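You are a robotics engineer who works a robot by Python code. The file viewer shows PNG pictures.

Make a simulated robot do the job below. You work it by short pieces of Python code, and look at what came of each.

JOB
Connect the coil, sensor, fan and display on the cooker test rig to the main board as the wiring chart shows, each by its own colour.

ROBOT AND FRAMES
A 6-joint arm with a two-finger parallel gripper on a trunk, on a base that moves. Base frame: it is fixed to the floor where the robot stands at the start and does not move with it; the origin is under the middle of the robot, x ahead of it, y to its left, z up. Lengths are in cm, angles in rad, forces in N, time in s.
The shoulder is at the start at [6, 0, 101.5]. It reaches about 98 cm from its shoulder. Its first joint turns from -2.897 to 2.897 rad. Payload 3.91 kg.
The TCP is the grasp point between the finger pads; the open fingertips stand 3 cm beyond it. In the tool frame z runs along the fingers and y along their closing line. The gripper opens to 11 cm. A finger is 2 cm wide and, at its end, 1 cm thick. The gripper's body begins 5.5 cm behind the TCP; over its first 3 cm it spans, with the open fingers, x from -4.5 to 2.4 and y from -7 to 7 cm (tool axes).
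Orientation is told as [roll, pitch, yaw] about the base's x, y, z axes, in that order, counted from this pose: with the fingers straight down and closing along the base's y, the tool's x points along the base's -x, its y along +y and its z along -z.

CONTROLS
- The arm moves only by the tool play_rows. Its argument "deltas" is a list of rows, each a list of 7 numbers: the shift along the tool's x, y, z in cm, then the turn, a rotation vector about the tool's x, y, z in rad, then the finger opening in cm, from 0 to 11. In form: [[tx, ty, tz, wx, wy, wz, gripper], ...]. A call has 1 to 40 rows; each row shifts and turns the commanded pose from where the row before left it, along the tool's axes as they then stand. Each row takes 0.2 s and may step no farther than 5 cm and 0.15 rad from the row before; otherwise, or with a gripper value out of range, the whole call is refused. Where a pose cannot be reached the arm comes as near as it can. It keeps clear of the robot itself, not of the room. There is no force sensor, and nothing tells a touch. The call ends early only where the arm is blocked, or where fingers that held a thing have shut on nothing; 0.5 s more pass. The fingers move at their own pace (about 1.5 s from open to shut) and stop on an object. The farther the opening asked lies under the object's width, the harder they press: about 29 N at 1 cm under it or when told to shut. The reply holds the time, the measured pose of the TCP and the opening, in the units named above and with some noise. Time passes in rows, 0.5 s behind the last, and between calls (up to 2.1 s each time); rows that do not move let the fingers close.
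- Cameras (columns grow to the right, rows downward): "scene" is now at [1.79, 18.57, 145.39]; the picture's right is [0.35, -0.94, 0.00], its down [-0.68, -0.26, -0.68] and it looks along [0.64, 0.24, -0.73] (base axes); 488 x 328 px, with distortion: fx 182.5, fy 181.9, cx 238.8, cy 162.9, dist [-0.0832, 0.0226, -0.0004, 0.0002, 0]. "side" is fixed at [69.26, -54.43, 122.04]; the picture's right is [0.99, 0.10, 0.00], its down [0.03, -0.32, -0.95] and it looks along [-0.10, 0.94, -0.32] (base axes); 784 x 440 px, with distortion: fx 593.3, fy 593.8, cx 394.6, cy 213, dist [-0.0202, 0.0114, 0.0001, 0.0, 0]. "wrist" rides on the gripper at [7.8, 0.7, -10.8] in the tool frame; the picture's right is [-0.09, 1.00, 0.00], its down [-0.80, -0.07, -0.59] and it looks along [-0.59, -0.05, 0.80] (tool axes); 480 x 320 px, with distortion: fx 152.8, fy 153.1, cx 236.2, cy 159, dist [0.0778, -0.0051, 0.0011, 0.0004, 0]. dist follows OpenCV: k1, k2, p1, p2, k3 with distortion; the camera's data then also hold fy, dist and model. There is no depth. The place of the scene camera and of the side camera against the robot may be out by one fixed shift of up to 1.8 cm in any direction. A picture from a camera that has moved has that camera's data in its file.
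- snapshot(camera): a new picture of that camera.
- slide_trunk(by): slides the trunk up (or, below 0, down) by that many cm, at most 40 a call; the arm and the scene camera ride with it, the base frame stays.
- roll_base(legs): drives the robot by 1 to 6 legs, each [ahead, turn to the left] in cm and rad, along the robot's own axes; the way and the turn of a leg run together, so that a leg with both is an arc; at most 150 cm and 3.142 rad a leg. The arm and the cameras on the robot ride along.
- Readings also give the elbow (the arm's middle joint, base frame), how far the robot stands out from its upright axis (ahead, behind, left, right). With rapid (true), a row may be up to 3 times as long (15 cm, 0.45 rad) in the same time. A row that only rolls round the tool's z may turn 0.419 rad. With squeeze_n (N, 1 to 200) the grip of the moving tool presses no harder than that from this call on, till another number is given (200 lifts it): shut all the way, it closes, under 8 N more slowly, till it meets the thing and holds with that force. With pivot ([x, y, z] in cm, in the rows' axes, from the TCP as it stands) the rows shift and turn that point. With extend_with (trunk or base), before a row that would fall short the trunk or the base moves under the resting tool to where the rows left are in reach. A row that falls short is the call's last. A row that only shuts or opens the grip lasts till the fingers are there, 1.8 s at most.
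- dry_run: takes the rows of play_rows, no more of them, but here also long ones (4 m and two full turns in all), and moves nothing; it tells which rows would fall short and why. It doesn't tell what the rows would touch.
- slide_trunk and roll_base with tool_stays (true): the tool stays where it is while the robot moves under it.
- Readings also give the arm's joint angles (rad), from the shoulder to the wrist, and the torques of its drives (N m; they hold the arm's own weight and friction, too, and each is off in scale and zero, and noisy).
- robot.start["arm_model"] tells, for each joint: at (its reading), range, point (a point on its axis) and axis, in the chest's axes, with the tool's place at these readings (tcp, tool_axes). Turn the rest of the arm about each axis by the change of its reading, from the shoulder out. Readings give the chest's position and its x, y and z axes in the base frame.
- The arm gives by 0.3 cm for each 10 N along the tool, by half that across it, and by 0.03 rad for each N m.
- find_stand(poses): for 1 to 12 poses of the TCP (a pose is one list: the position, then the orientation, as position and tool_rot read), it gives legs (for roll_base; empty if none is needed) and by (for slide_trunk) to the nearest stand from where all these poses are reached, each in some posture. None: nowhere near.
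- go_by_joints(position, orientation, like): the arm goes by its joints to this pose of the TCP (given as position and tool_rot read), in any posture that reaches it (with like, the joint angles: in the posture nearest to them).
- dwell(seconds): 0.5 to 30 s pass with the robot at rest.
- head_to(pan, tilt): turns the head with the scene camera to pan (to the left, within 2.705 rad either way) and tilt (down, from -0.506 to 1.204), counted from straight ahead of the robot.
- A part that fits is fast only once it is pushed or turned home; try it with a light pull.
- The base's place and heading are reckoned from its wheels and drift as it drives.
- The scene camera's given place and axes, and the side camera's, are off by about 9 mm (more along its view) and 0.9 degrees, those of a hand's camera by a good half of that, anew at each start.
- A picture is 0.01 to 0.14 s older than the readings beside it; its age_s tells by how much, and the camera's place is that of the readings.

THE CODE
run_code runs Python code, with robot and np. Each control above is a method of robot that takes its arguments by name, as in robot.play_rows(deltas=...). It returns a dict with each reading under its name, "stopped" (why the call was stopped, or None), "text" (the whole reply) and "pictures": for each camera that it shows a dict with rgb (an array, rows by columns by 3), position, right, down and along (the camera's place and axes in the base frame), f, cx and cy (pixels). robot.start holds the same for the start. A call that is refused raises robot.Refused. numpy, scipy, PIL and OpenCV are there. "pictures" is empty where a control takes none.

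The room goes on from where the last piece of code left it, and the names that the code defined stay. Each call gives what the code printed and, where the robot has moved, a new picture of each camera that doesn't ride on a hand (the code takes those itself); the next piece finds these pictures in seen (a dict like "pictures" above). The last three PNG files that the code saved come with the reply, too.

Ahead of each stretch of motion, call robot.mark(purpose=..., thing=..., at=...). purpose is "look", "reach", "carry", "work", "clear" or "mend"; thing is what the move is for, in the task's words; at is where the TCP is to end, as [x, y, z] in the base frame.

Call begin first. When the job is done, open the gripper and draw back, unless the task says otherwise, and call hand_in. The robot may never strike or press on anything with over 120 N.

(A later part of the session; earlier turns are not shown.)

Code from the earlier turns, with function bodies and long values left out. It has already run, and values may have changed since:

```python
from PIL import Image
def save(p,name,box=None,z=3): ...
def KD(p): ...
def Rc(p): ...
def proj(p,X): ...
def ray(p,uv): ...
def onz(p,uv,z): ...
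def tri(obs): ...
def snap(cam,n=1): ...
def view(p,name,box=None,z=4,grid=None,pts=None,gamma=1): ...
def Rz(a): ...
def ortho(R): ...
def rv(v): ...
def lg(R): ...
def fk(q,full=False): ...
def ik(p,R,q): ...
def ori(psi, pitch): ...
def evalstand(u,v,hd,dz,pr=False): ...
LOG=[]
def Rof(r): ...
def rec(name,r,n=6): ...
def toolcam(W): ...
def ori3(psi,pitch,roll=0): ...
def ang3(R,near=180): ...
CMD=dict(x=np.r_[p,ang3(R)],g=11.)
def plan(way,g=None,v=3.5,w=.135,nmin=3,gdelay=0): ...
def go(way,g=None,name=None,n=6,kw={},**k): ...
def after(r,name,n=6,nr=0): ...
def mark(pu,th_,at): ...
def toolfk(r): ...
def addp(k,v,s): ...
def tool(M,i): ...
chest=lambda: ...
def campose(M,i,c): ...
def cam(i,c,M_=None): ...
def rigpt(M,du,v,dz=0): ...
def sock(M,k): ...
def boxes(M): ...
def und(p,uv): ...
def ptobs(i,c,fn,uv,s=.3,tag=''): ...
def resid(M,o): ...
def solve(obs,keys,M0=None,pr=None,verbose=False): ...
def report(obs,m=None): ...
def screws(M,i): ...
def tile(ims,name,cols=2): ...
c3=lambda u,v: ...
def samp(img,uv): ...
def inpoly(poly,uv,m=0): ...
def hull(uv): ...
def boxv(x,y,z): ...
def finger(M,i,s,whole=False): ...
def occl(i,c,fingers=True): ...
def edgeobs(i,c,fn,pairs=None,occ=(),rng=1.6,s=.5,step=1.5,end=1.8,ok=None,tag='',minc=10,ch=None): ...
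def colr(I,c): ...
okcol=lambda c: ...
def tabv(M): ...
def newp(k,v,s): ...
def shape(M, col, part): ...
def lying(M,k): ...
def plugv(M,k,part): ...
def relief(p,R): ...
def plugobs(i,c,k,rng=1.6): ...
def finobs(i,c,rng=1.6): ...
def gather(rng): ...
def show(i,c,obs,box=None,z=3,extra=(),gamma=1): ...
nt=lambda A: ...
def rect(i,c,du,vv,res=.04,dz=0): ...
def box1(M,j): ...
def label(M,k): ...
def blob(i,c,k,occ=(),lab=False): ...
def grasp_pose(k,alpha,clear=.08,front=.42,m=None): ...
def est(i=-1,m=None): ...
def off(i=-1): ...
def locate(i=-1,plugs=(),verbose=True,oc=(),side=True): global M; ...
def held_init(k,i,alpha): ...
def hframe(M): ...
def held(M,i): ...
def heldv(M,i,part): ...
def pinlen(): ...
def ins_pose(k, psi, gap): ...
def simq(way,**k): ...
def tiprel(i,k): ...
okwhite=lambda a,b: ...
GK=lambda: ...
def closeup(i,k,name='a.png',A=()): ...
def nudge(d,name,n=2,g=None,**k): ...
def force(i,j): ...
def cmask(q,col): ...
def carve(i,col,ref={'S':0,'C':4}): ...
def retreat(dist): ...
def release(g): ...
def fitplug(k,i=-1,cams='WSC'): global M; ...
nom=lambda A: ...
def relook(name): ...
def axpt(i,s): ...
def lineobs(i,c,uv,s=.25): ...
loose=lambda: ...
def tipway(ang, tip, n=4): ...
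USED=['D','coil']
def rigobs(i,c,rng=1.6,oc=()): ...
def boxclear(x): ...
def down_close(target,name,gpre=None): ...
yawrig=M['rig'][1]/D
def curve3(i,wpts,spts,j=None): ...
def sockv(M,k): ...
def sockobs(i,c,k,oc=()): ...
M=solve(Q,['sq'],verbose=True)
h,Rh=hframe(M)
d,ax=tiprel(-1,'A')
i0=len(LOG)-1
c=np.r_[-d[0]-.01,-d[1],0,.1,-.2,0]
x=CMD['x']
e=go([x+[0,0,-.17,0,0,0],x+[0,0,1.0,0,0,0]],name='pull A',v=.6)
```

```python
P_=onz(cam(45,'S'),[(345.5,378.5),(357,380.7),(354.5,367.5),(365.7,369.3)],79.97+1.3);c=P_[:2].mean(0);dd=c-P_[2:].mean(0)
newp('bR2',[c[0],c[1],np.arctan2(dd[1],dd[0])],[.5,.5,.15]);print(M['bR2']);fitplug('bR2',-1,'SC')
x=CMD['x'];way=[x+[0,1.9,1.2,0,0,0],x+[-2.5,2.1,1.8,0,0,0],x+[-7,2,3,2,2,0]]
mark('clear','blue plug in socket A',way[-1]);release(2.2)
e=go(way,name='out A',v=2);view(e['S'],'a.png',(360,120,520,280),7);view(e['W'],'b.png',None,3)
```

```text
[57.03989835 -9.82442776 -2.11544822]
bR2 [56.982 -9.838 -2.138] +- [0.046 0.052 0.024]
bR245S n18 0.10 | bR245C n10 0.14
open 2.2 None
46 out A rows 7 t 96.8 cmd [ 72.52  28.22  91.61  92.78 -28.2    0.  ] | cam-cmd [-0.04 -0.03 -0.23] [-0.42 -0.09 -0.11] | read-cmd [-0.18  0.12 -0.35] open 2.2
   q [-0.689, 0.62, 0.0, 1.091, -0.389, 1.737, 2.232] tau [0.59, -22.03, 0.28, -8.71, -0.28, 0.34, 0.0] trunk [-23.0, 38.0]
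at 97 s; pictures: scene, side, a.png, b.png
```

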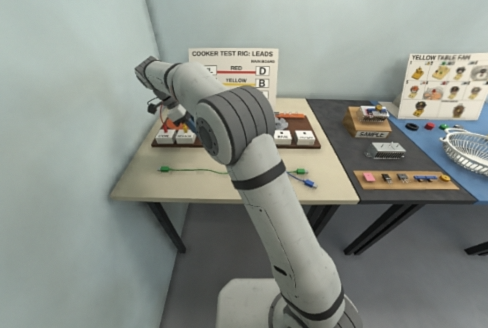

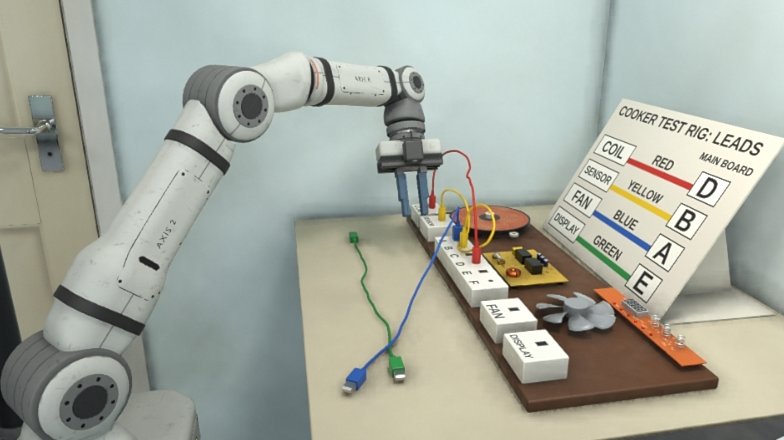

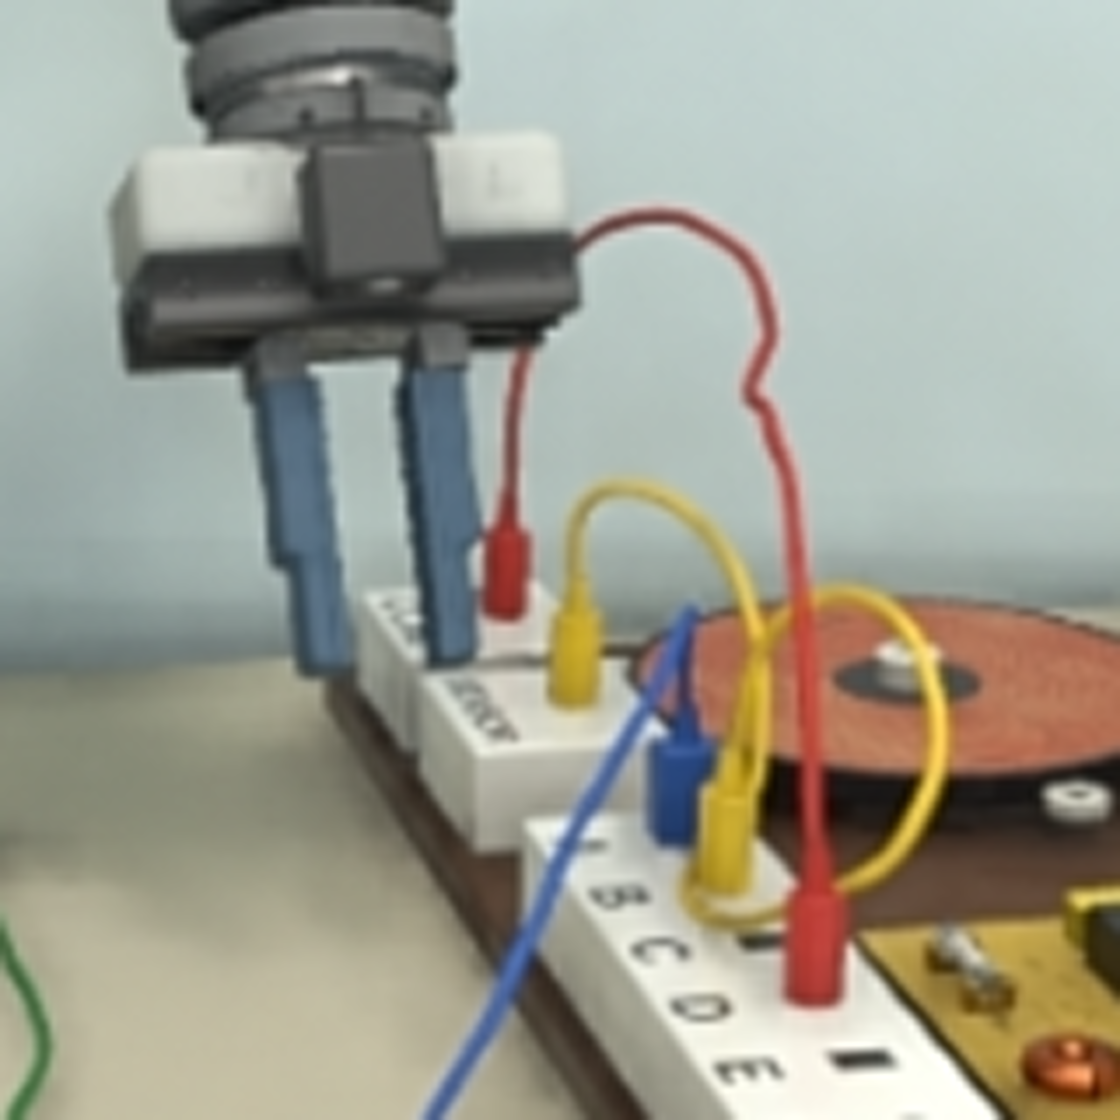

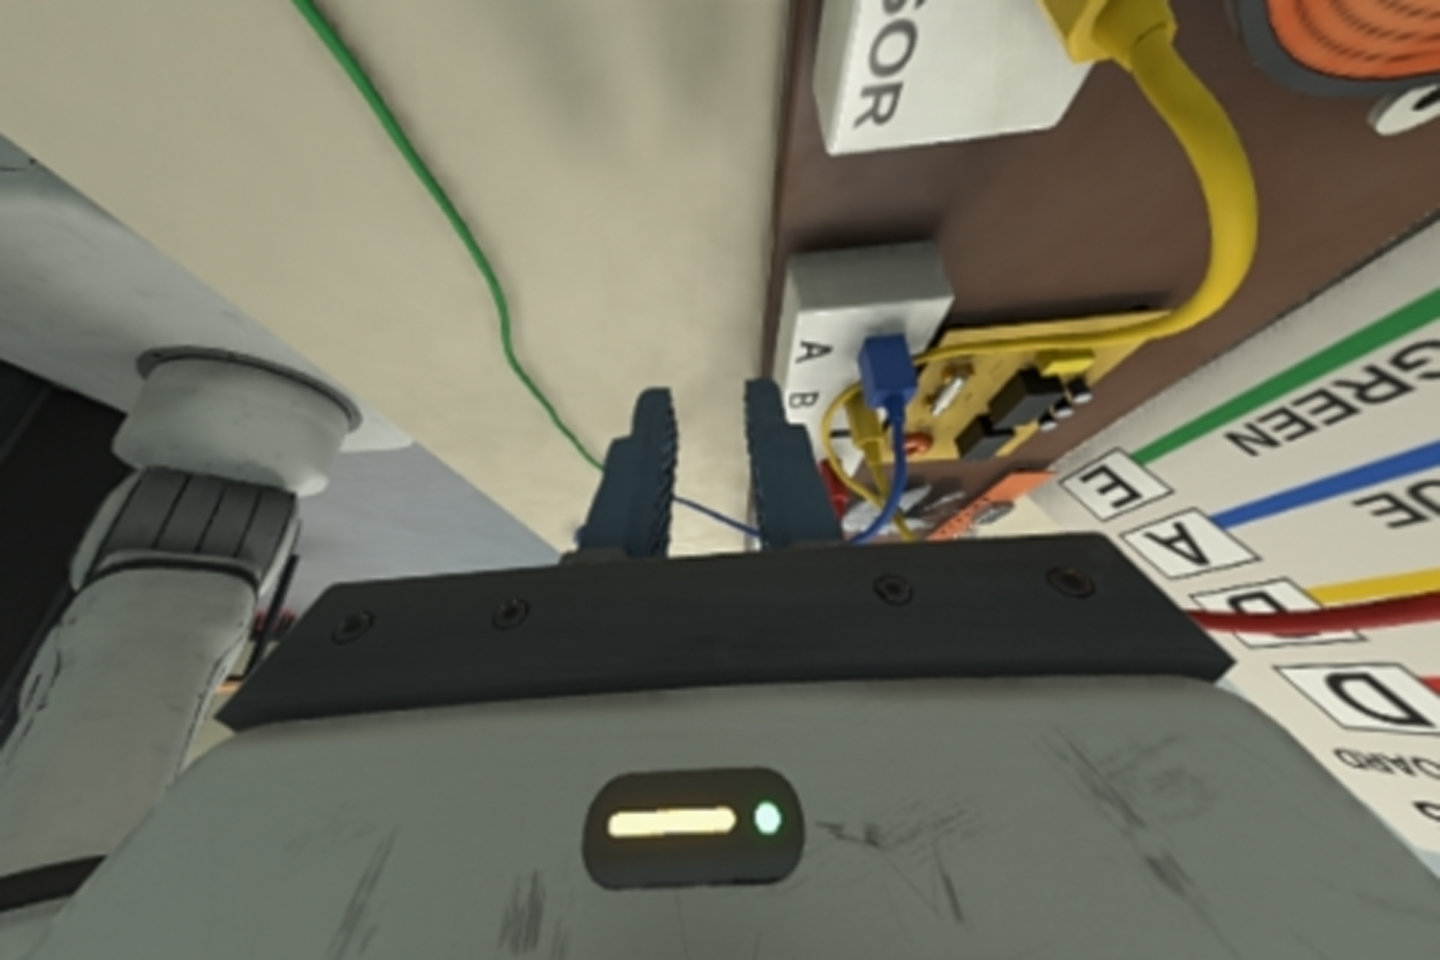

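```python
G=grasp_pose('bR2',32,.06,.6);print(G.round(2))
o_=np.array([-.1,.15,-.1,0,0,0])
way=[[64,12,93.5,165,12,0],G-o_+[.5,1.5,6,-5,-4,0],G-o_+[0,0,1.8,0,0,0]]
P=simq(way)
mark('reach','blue lead, right plug',G)
e=go(way,g=2.7,name='pre bR');A=locate(-1,['gR']);B=fitplug('bR2',-1,'WS');i=len(LOG)-1
G=grasp_pose('bR2',32,.06,.6);print('to go',(G-est()).round(2))
Image.fromarray(show(i,'W',A+B,(20,20,380,220),4)).save('a.png')
```

```text
[ 58.96  -6.74  82.47 237.5   58.     0.  ]
rows 24 margin 0.17 min|q6| 1.31 max dq 0.18 max v 43.2 max u 78.3 min z 81.93 min z over rig 95.63 end q [-0.22  0.32  0.    1.99 -0.63  1.67 -0.54]
47 pre bR rows 24 t 102.1 cmd [ 59.06  -6.89  84.37 237.5   58.     0.  ] | cam-cmd [-0.01  0.21 -0.27] [ 0.25 -0.15 -0.05] | read-cmd [-0.22  0.38 -0.07] open 2.67
   q [-0.23, 0.318, 0.0, 1.995, -0.623, 1.667, -0.534] tau [-0.1, -14.0, -0.07, -6.66, -0.52, 0.86, 0.03] trunk [-23.0, 38.0]
t47 [ 0.083 -0.044  0.012  0.     0.001  0.   ] +- [0.016 0.042 0.034 0.003 0.003 0.003]
fin47S n4 0.35 | fin47S n19 0.24 | gRm47W n3 0.11
est [ 58.83  -6.63  84.14 237.61  57.95  -0.14] off [-0.23  0.26 -0.23  0.1  -0.05 -0.14]
bR2 [56.994 -9.889 -2.124] +- [0.017 0.018 0.011]
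bR247W n33 0.44 | bR2m47W n12 0.38 | bR247S n18 0.24
to go [ 0.1  -0.13 -1.67  0.71  0.05  0.14]
at 102 s; pictures: scene, side, a.png
```

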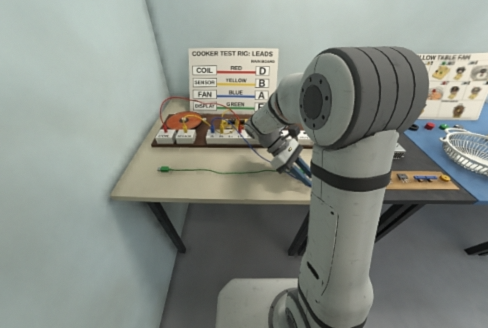

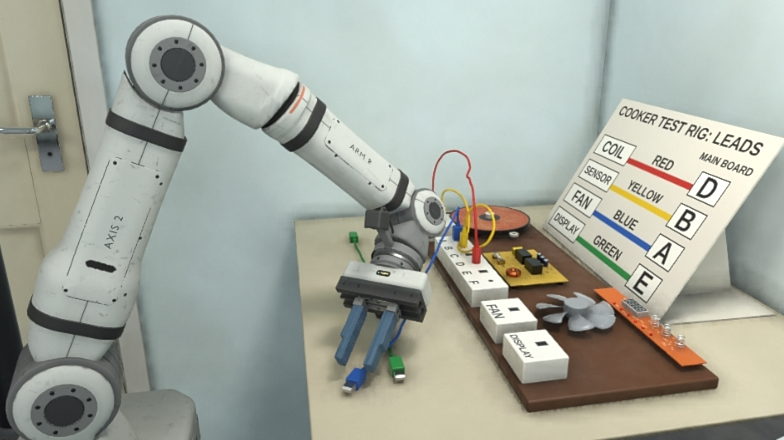

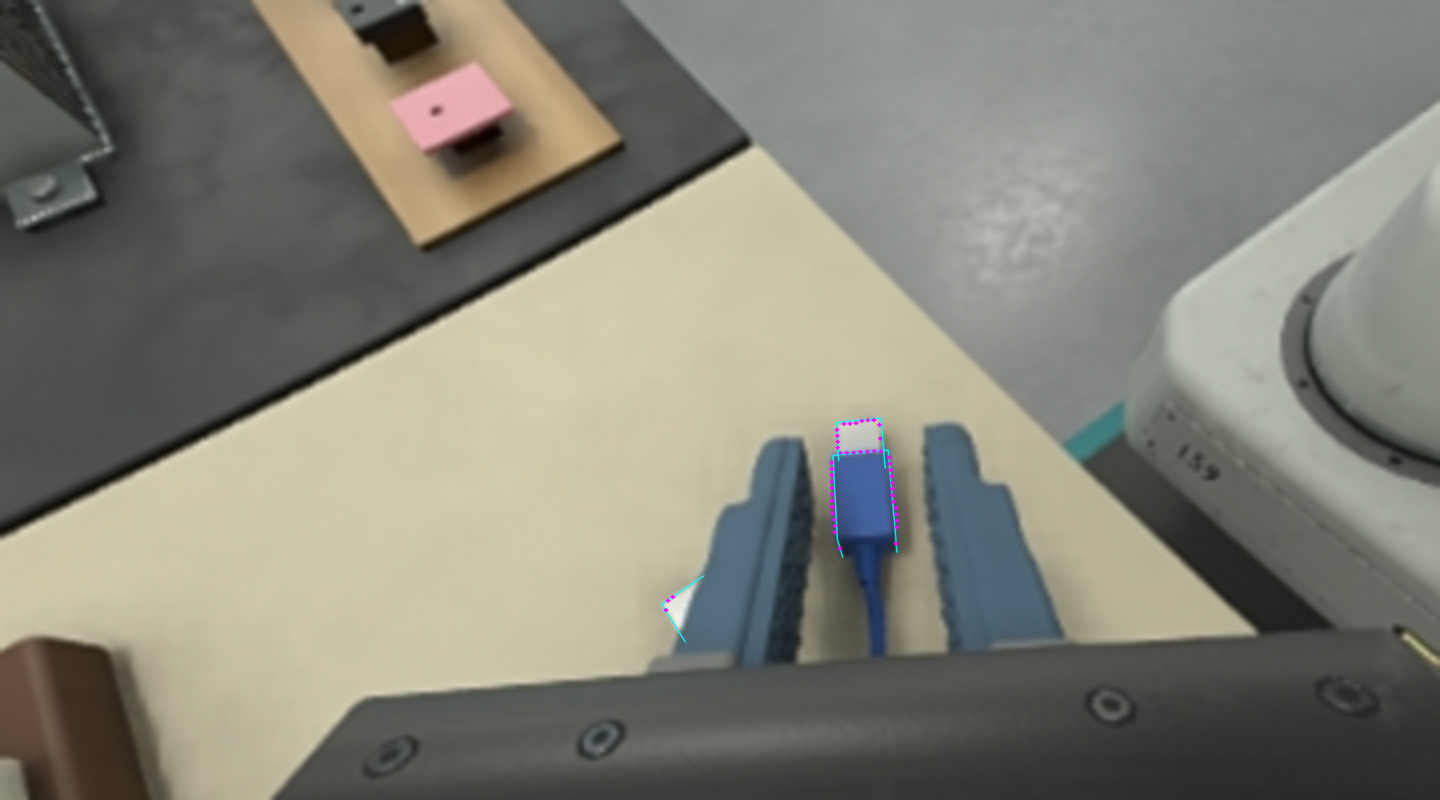

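```python
d=G-est();d[4:]=0
e=down_close(CMD['x']+d,'grip bR',2.2);A=locate(-1,['gR']);i=len(LOG)-1;print((G-est()).round(2),force(-1,-2))
held_init('bR2',i,32);E=[heldv(M,i,0),heldv(M,i,1)]
tile([show(i,'W',[],(205,100,270,170),11,E,gamma=.7),show(i,'S',A,(330,345,385,405),13,E)],'a.png')
```

```text
48 grip bR rows 5 t 103.7 cmd [ 59.15  -7.02  82.7  238.21  58.     0.  ] | cam-cmd [-0.08  0.14 -0.29] [ 0.07 -0.1  -0.04] | read-cmd [-0.12  0.12 -0.16] open 1.48
   q [-0.227, 0.342, 0.0, 2.012, -0.632, 1.627, -0.517] tau [0.14, -14.59, 0.2, -6.76, -0.44, 0.87, 0.04] trunk [-23.0, 38.0]
t48 [ 0.035  0.018 -0.012 -0.     0.001  0.   ] +- [0.012 0.019 0.028 0.003 0.003 0.003]
fin48S n3 0.15 | fin48S n13 0.26 | gR48W n15 0.13 | gRm48W n16 0.56
est [ 58.94  -6.82  82.51 238.25  57.95  -0.02] off [-0.22  0.2  -0.19  0.04 -0.05 -0.02]
[-0.01  0.06 -0.04  0.06  0.05  0.02] [ 0.1 -0.3 -0.4]
h [0.331 0.    4.078 0.559 0.   ]
at 104 s; pictures: scene, side, a.png
```

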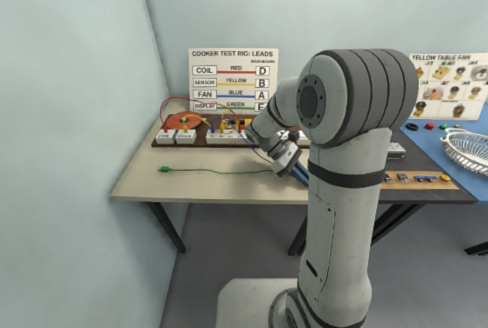

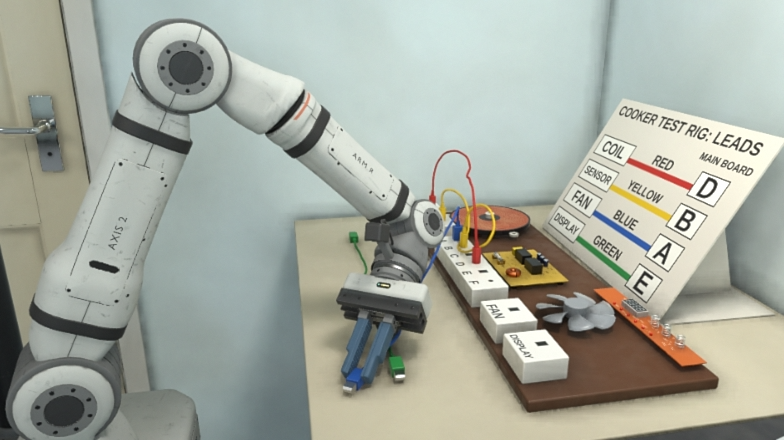

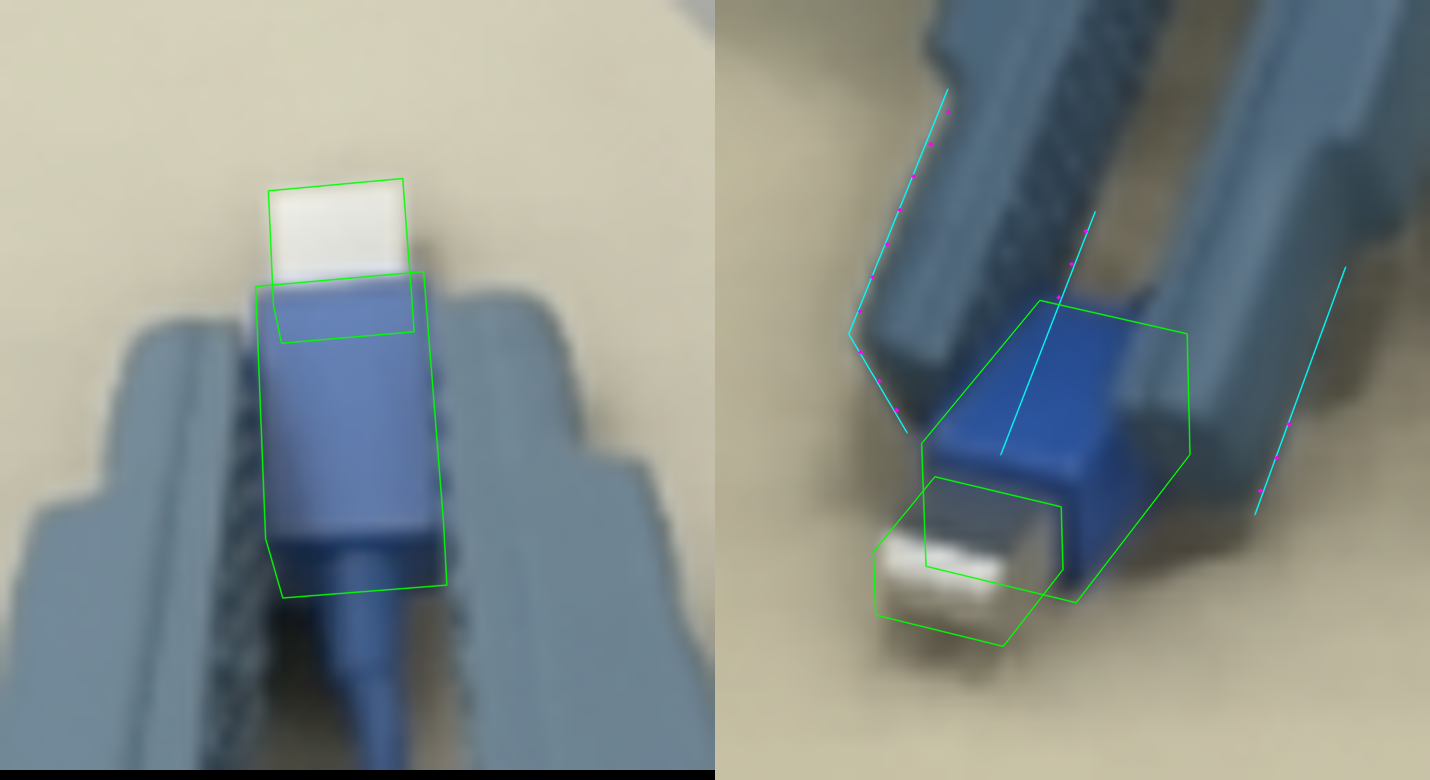

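```python
T=ins_pose('fan',270+yawrig,.6);print(T.round(2))
o_=np.array([-.22,.05,-.08,0,0,0]);x=CMD['x']
way=[[x[0]+1.2,x[1]+1.2,x[2]+3.5,x[3]+1,55,0],[69,-3,92,256,12,0],T+[-1.5,0,2,-2,4,0]-o_,T-o_]
P=simq(way)
mark('carry','blue lead plug to fan socket',ins_pose('fan',270+yawrig,-pinlen()))
e=go(way,name='over fan');e=relook('over fan 2');A=locate(-1);print(tiprel(-1,'fan'));i=len(LOG)-1
closeup(-1,'fan');Image.fromarray(show(i,'W',A,(60,0,420,220),4,[heldv(M,i,0),heldv(M,i,1)])).save('b.png')
```

```text
[ 79.72  -4.2   90.04 270.68 -32.     0.  ]
rows 15 margin 0.32 min|q6| 1.29 max dq 0.13 max v 14.4 max u 86.1 min z 81.53 min z over rig 87.05 end q [ 0.23  0.46  0.    1.4   0.55  1.44 -1.91]
49 over fan rows 15 t 107.2 cmd [ 79.94  -4.25  90.12 270.68 -32.     0.  ] | cam-cmd [-0.19 -0.37 -0.4 ] [ 0.05 -0.02  0.06] | read-cmd [-0.26  0.09 -0.23] open 1.48
   q [0.229, 0.456, 0.0, 1.421, 0.552, 1.426, -1.918] tau [-0.07, -18.99, 0.47, -9.02, 0.58, 0.19, 0.08] trunk [-23.0, 38.0]
t50 [ 0.039 -0.055  0.134  0.    -0.     0.002] +- [0.018 0.029 0.031 0.003 0.003 0.002]
fan50W n1 0.55 | bx2_50W n5 0.27 | bx3_50W n42 0.35 | bx4_50W n37 0.22 | fin50S n8 0.28
est [ 79.65  -4.36  89.89 270.72 -32.13  -0.  ] off [-0.29 -0.11 -0.23  0.04 -0.13 -0.  ]
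(array([-0.06968822, -0.15115853,  0.45247107]), array([-0.00005593,  0.00218201, -0.99999762]))
at 107 s; pictures: scene, side, a.png, b.png
```

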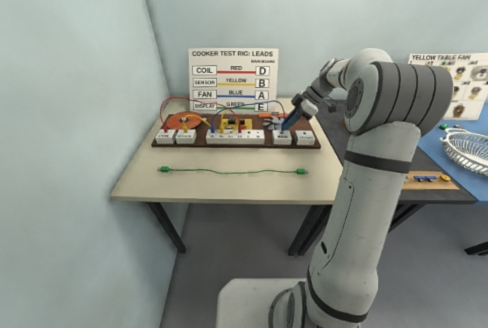

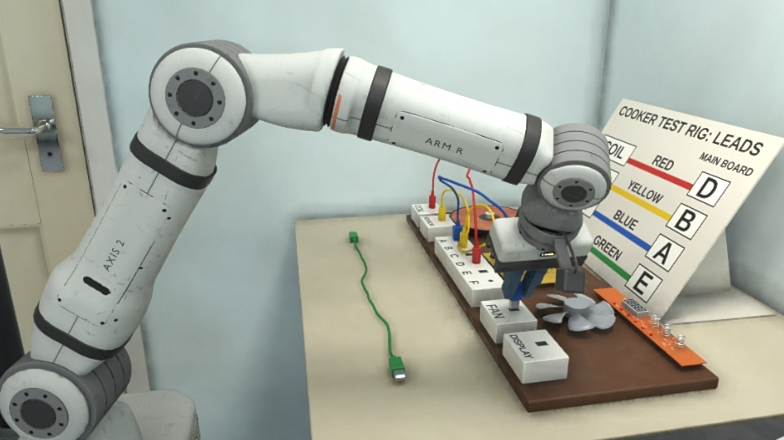

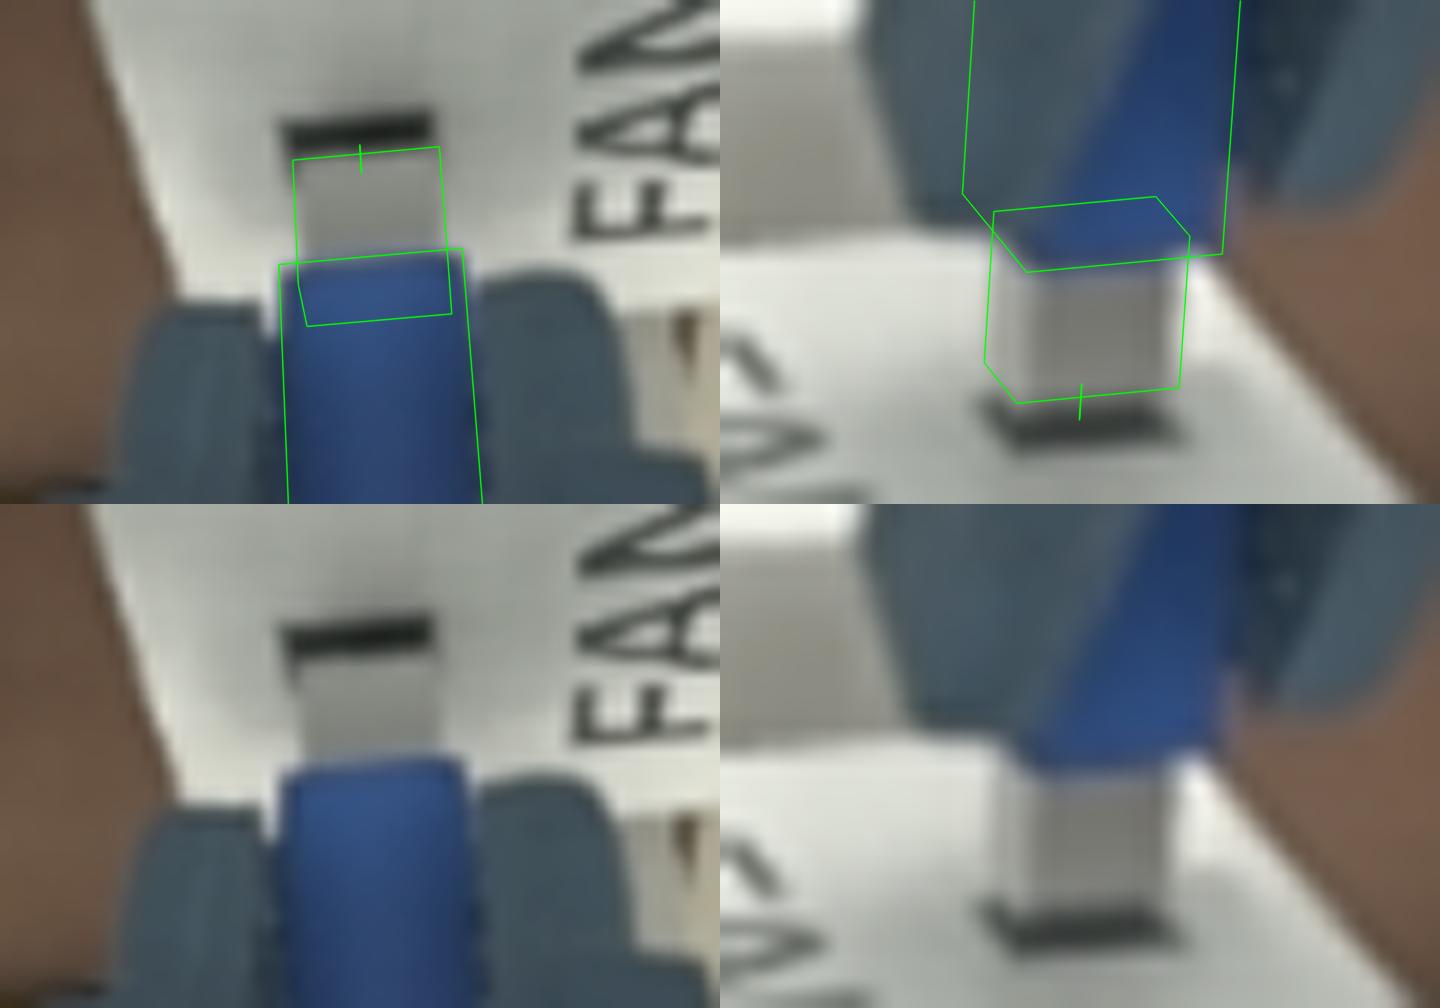

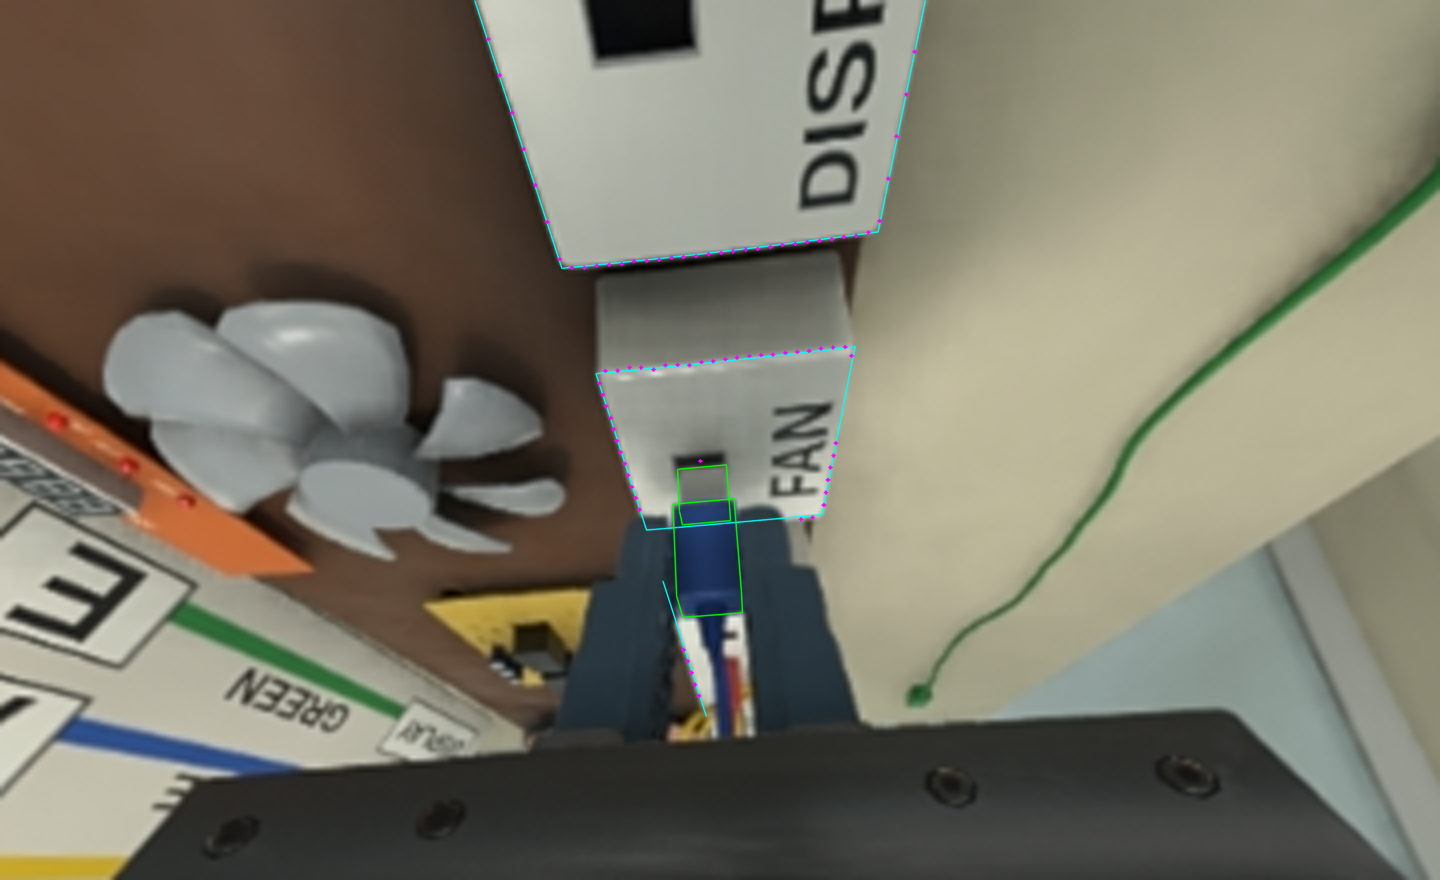

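```python
USED.append('fan')
def locate2(k,i=-1,others=()):
    global M
    i%=len(LOG);A=locate(i,verbose=False)
    for it in range(2):
        q=cam(i,'W');oc=[hull(proj(q,heldv(M,i,j))) for j in(0,1)]
        A=rigobs(i,'W',1.3,oc)+finobs(i,'S',1.3)+sum([sockobs(i,'W',s,oc) for s in (k,)+tuple(others)],[]);M=solve(A,[f't{i}'],verbose=it==1)
    report(A);print('off',off(i).round(2),tiprel(i,k));return A
A=locate2('fan',-1,('disp',));i=len(LOG)-1;E=[heldv(M,i,0),heldv(M,i,1),sockv(M,'fan')]
tile([show(i,'W',A,(215,105,255,140),18,E),show(i,'S',[],(498,286,530,316),21,E),show(i,'C',[],(270,118,294,140),28,E),show(i,'C',[],(270,118,294,140),28)],'a.png')
```

```text
t50 [ 0.044 -0.004  0.085 -0.004  0.     0.003] +- [0.016 0.01  0.019 0.002 0.003 0.001]
bx2_50W n5 0.07 | bx3_50W n41 0.43 | bx4_50W n37 0.26 | fin50S n8 0.27 | sqfan50W n11 0.14 | sqdisp50W n32 0.16
off [-0.28 -0.06 -0.28  0.1   0.11 -0.05] (array([-0.07084306, -0.12087082,  0.3957426 ]), array([-0.0008424 , -0.00197232, -0.9999977 ]))
at 107 s; pictures: a.png
```

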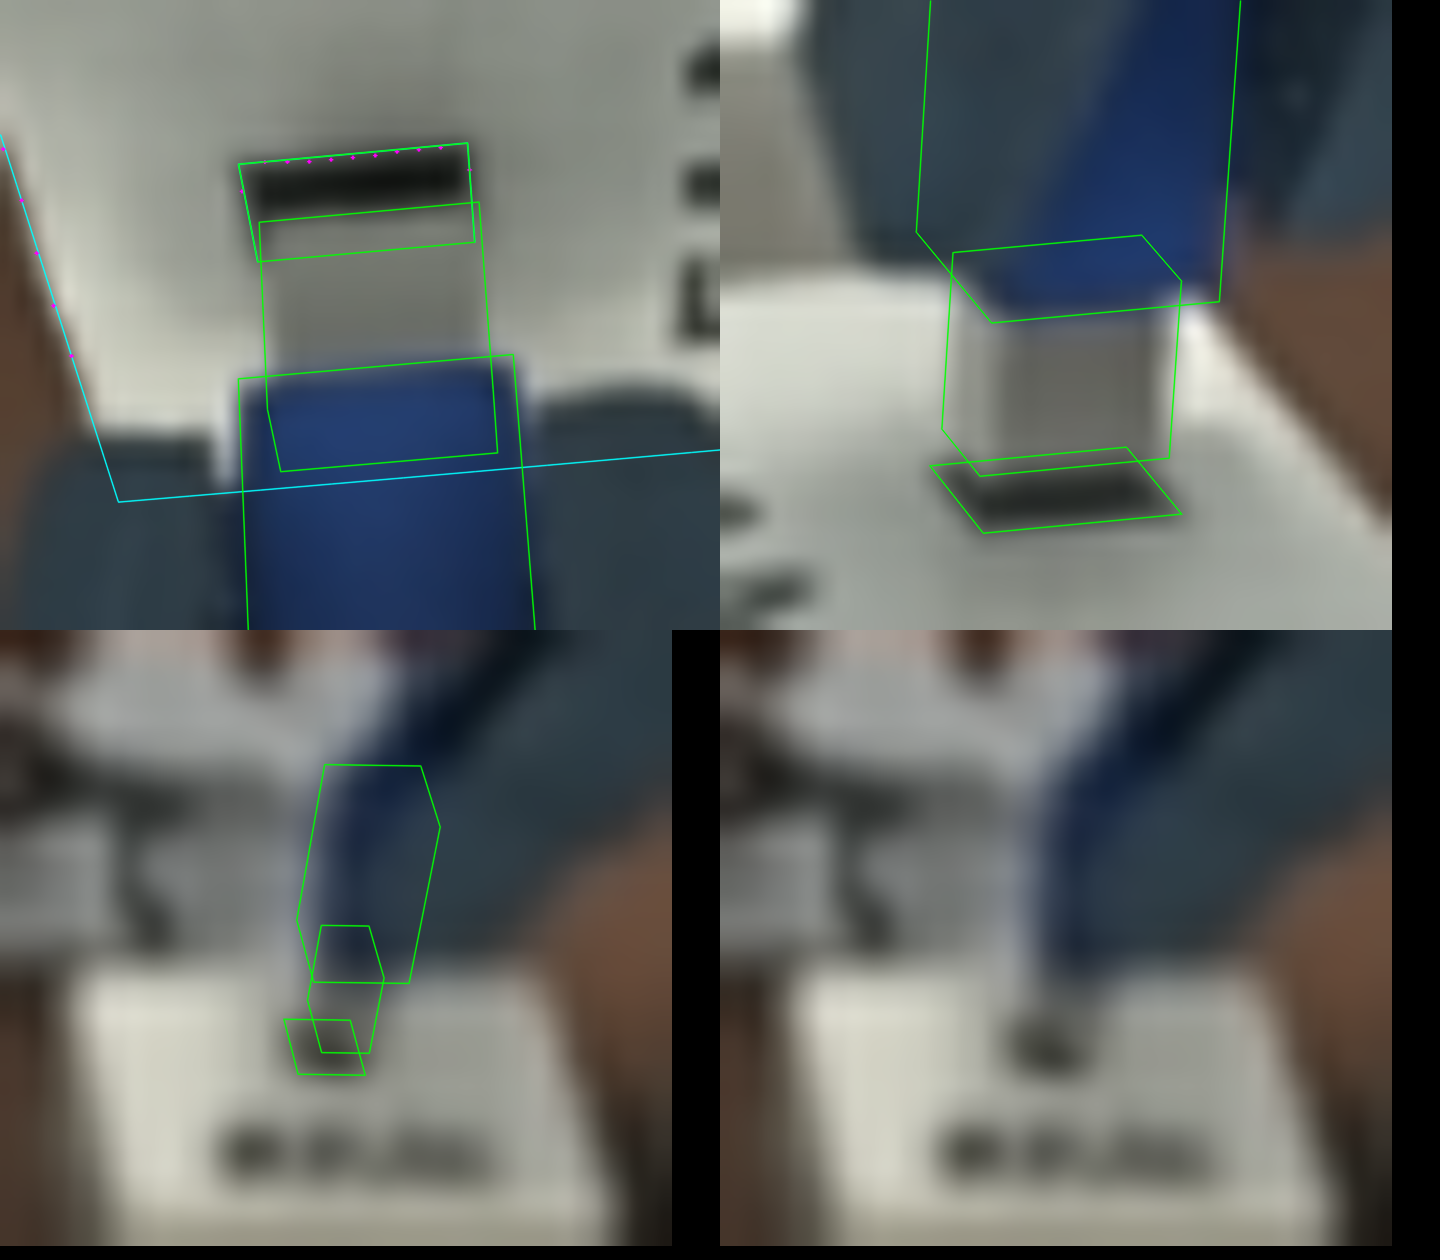

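```python
x=CMD['x'];i0=len(LOG)-1
mark('work','press blue plug home in fan socket',ins_pose('fan',270+yawrig,-pinlen()))
c=np.r_[.07,.11,0,0,0,0]
e=go([x+c+[0,0,-.25,0,0,0],x+c+[0,0,-1.05,0,0,0]],name='start fan',v=.35);A=locate2('fan',-1,('disp',));print(force(-1,i0));closeup(-1,'fan')
```

```text
51 start fan rows 5 t 108.5 cmd [ 80.01  -4.14  89.07 270.68 -32.     0.  ] | cam-cmd [-0.15 -0.16  0.09] [ 0.2   0.07 -0.06] | read-cmd [-0.1  0.1  0.2] open 1.48
   q [0.223, 0.464, 0.0, 1.424, 0.548, 1.417, -1.918] tau [-1.57, -16.69, 0.32, -8.43, 0.7, -0.33, 0.04] trunk [-23.0, 38.0]
t51 [ 0.037 -0.057  0.142 -0.002 -0.001  0.002] +- [0.015 0.013 0.022 0.003 0.003 0.001]
bx2_51W n5 0.11 | bx3_51W n36 0.29 | bx4_51W n38 0.32 | fin51S n9 0.26 | sqdisp51W n37 0.19
off [-0.21 -0.    0.21  0.18  0.28 -0.24] (array([ 0.05255266,  0.03292812, -0.1699362 ]), array([-0.00419628, -0.0048964 , -0.99997921]))
[-2.2 -2.4  4. ]
at 109 s; pictures: scene, side, a.png
```

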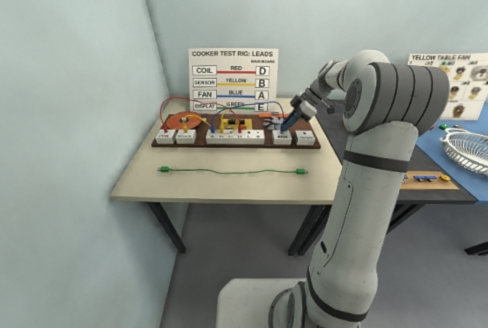

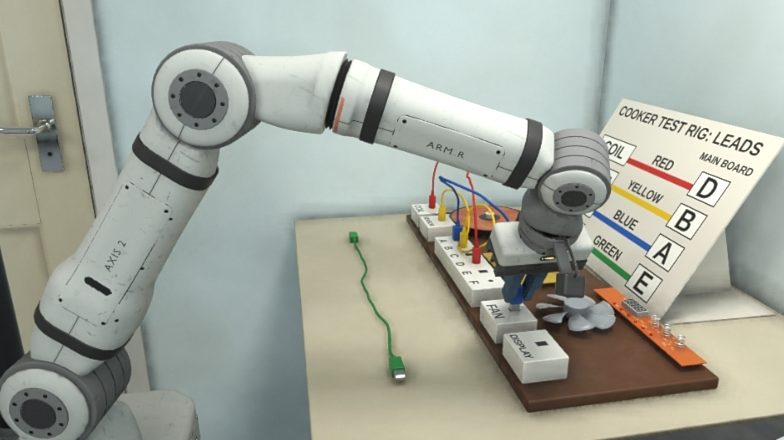

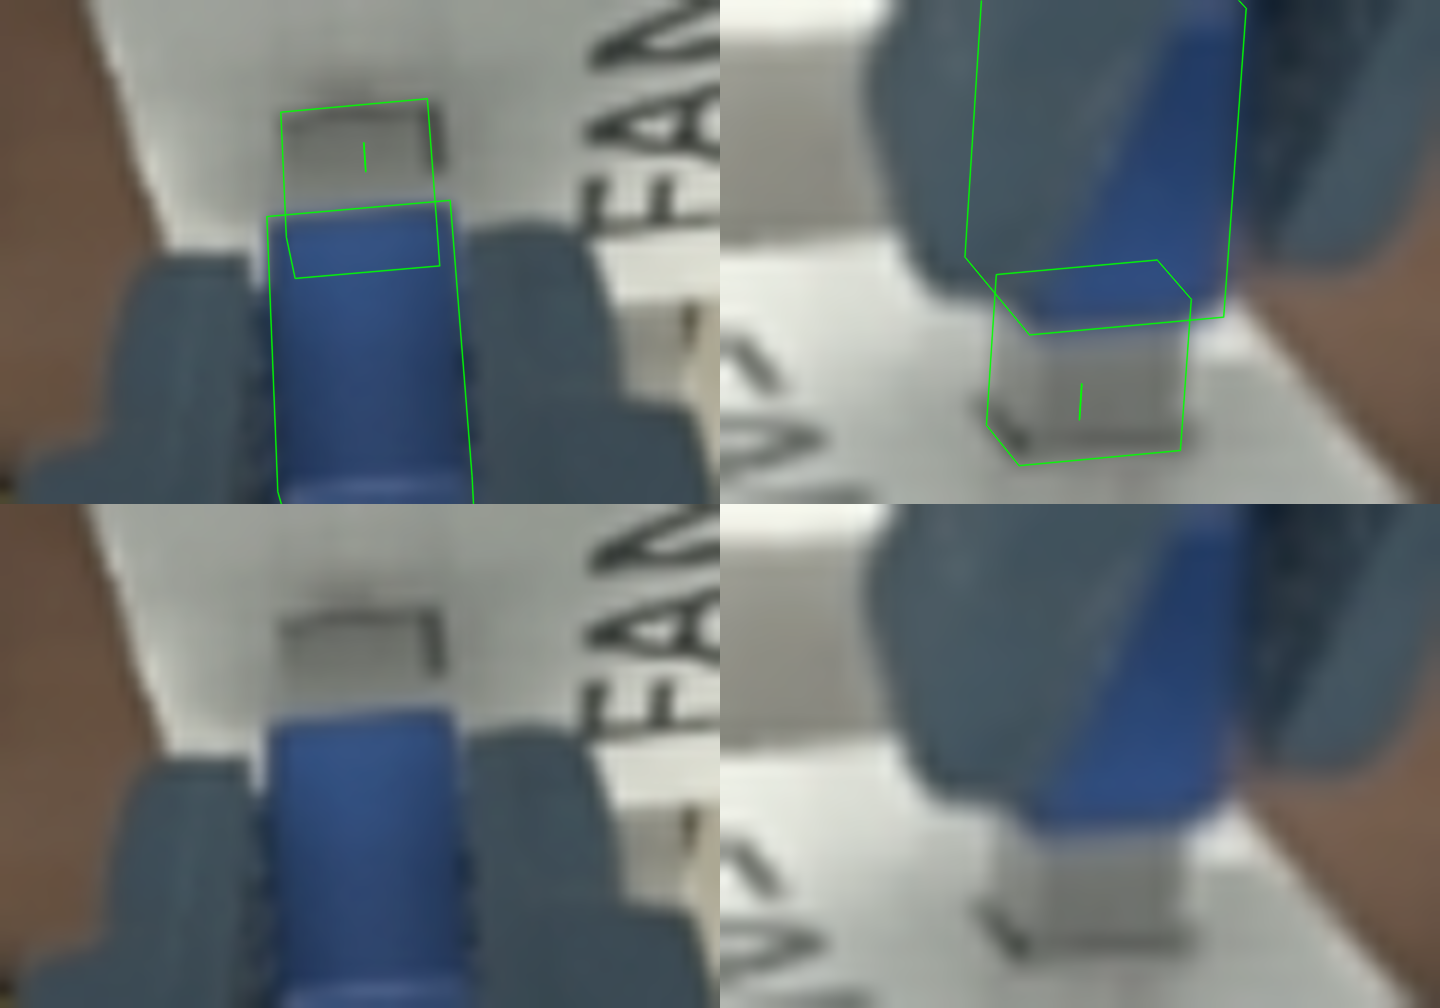

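```python
x=CMD['x'];c=np.r_[-.11,-.04,0,0,0,0]
e=go([x+c+[0,0,-.05,0,0,0],x+c+[0,0,-.7,0,0,0]],name='in fan',v=.35);A=locate2('fan',-1,('disp',));print(force(-1,i0));closeup(-1,'fan')
d,ax=tiprel(-1,'fan')
if d[2]<-.5:
    e=nudge([0,0,-(pinlen()+d[2])-(.75-off()[2])],'press fan',n=4);A=locate2('fan',-1,('disp',));print(force(-1,i0));closeup(-1,'fan','b.png')
```

```text
52 in fan rows 4 t 109.6 cmd [ 79.9   -4.18  88.37 270.68 -32.     0.  ] | cam-cmd [-0.11 -0.12  0.29] [-0.07 -0.32  0.34] | read-cmd [-0.19 -0.04  0.3 ] open 1.48
   q [0.227, 0.461, 0.0, 1.445, 0.559, 1.396, -1.936] tau [0.36, -14.93, 0.47, -5.38, -0.49, 0.45, -0.01] trunk [-23.0, 38.0]
t52 [ 0.037 -0.035  0.132 -0.002  0.002  0.004] +- [0.014 0.012 0.019 0.002 0.003 0.001]
bx2_52W n6 0.14 | bx3_52W n35 0.31 | bx4_52W n39 0.20 | fin52S n4 0.71 | fin52S n9 0.35 | sqdisp52W n51 0.16
off [-0.18  0.    0.38  0.14 -0.12  0.26] (array([ 0.02111255,  0.03502012, -0.68256743]), array([ 0.0045294 ,  0.00214135, -0.99998745]))
[2.7 0.2 7.6]
53 press fan rows 4 t 110.4 cmd [ 79.9   -4.18  87.45 270.68 -32.     0.  ] | cam-cmd [-0.11 -0.18  0.74] [ 0.06 -0.37  0.39] | read-cmd [-0.18  0.09  0.81] open 1.48
   q [0.227, 0.466, 0.0, 1.452, 0.562, 1.386, -1.944] tau [-0.67, -9.51, 0.03, -1.99, -1.11, -0.42, -0.04] trunk [-23.0, 38.0]
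t53 [-0.068 -0.143  0.18  -0.001  0.001  0.003] +- [0.014 0.009 0.016 0.002 0.003 0.001]
bx2_53W n6 0.18 | bx3_53W n32 0.30 | bx4_53W n41 0.32 | fin53S n2 0.29 | fin53S n9 0.41 | sqdisp53W n85 0.29
off [-0.21 -0.09  0.84  0.13 -0.32  0.36] (array([-0.00200824, -0.03837496, -1.14877027]), array([ 0.00625197,  0.00573776, -0.99996399]))
[ 0.6 -1.8 17.9]
at 110 s; pictures: scene, side, a.png, b.png
```

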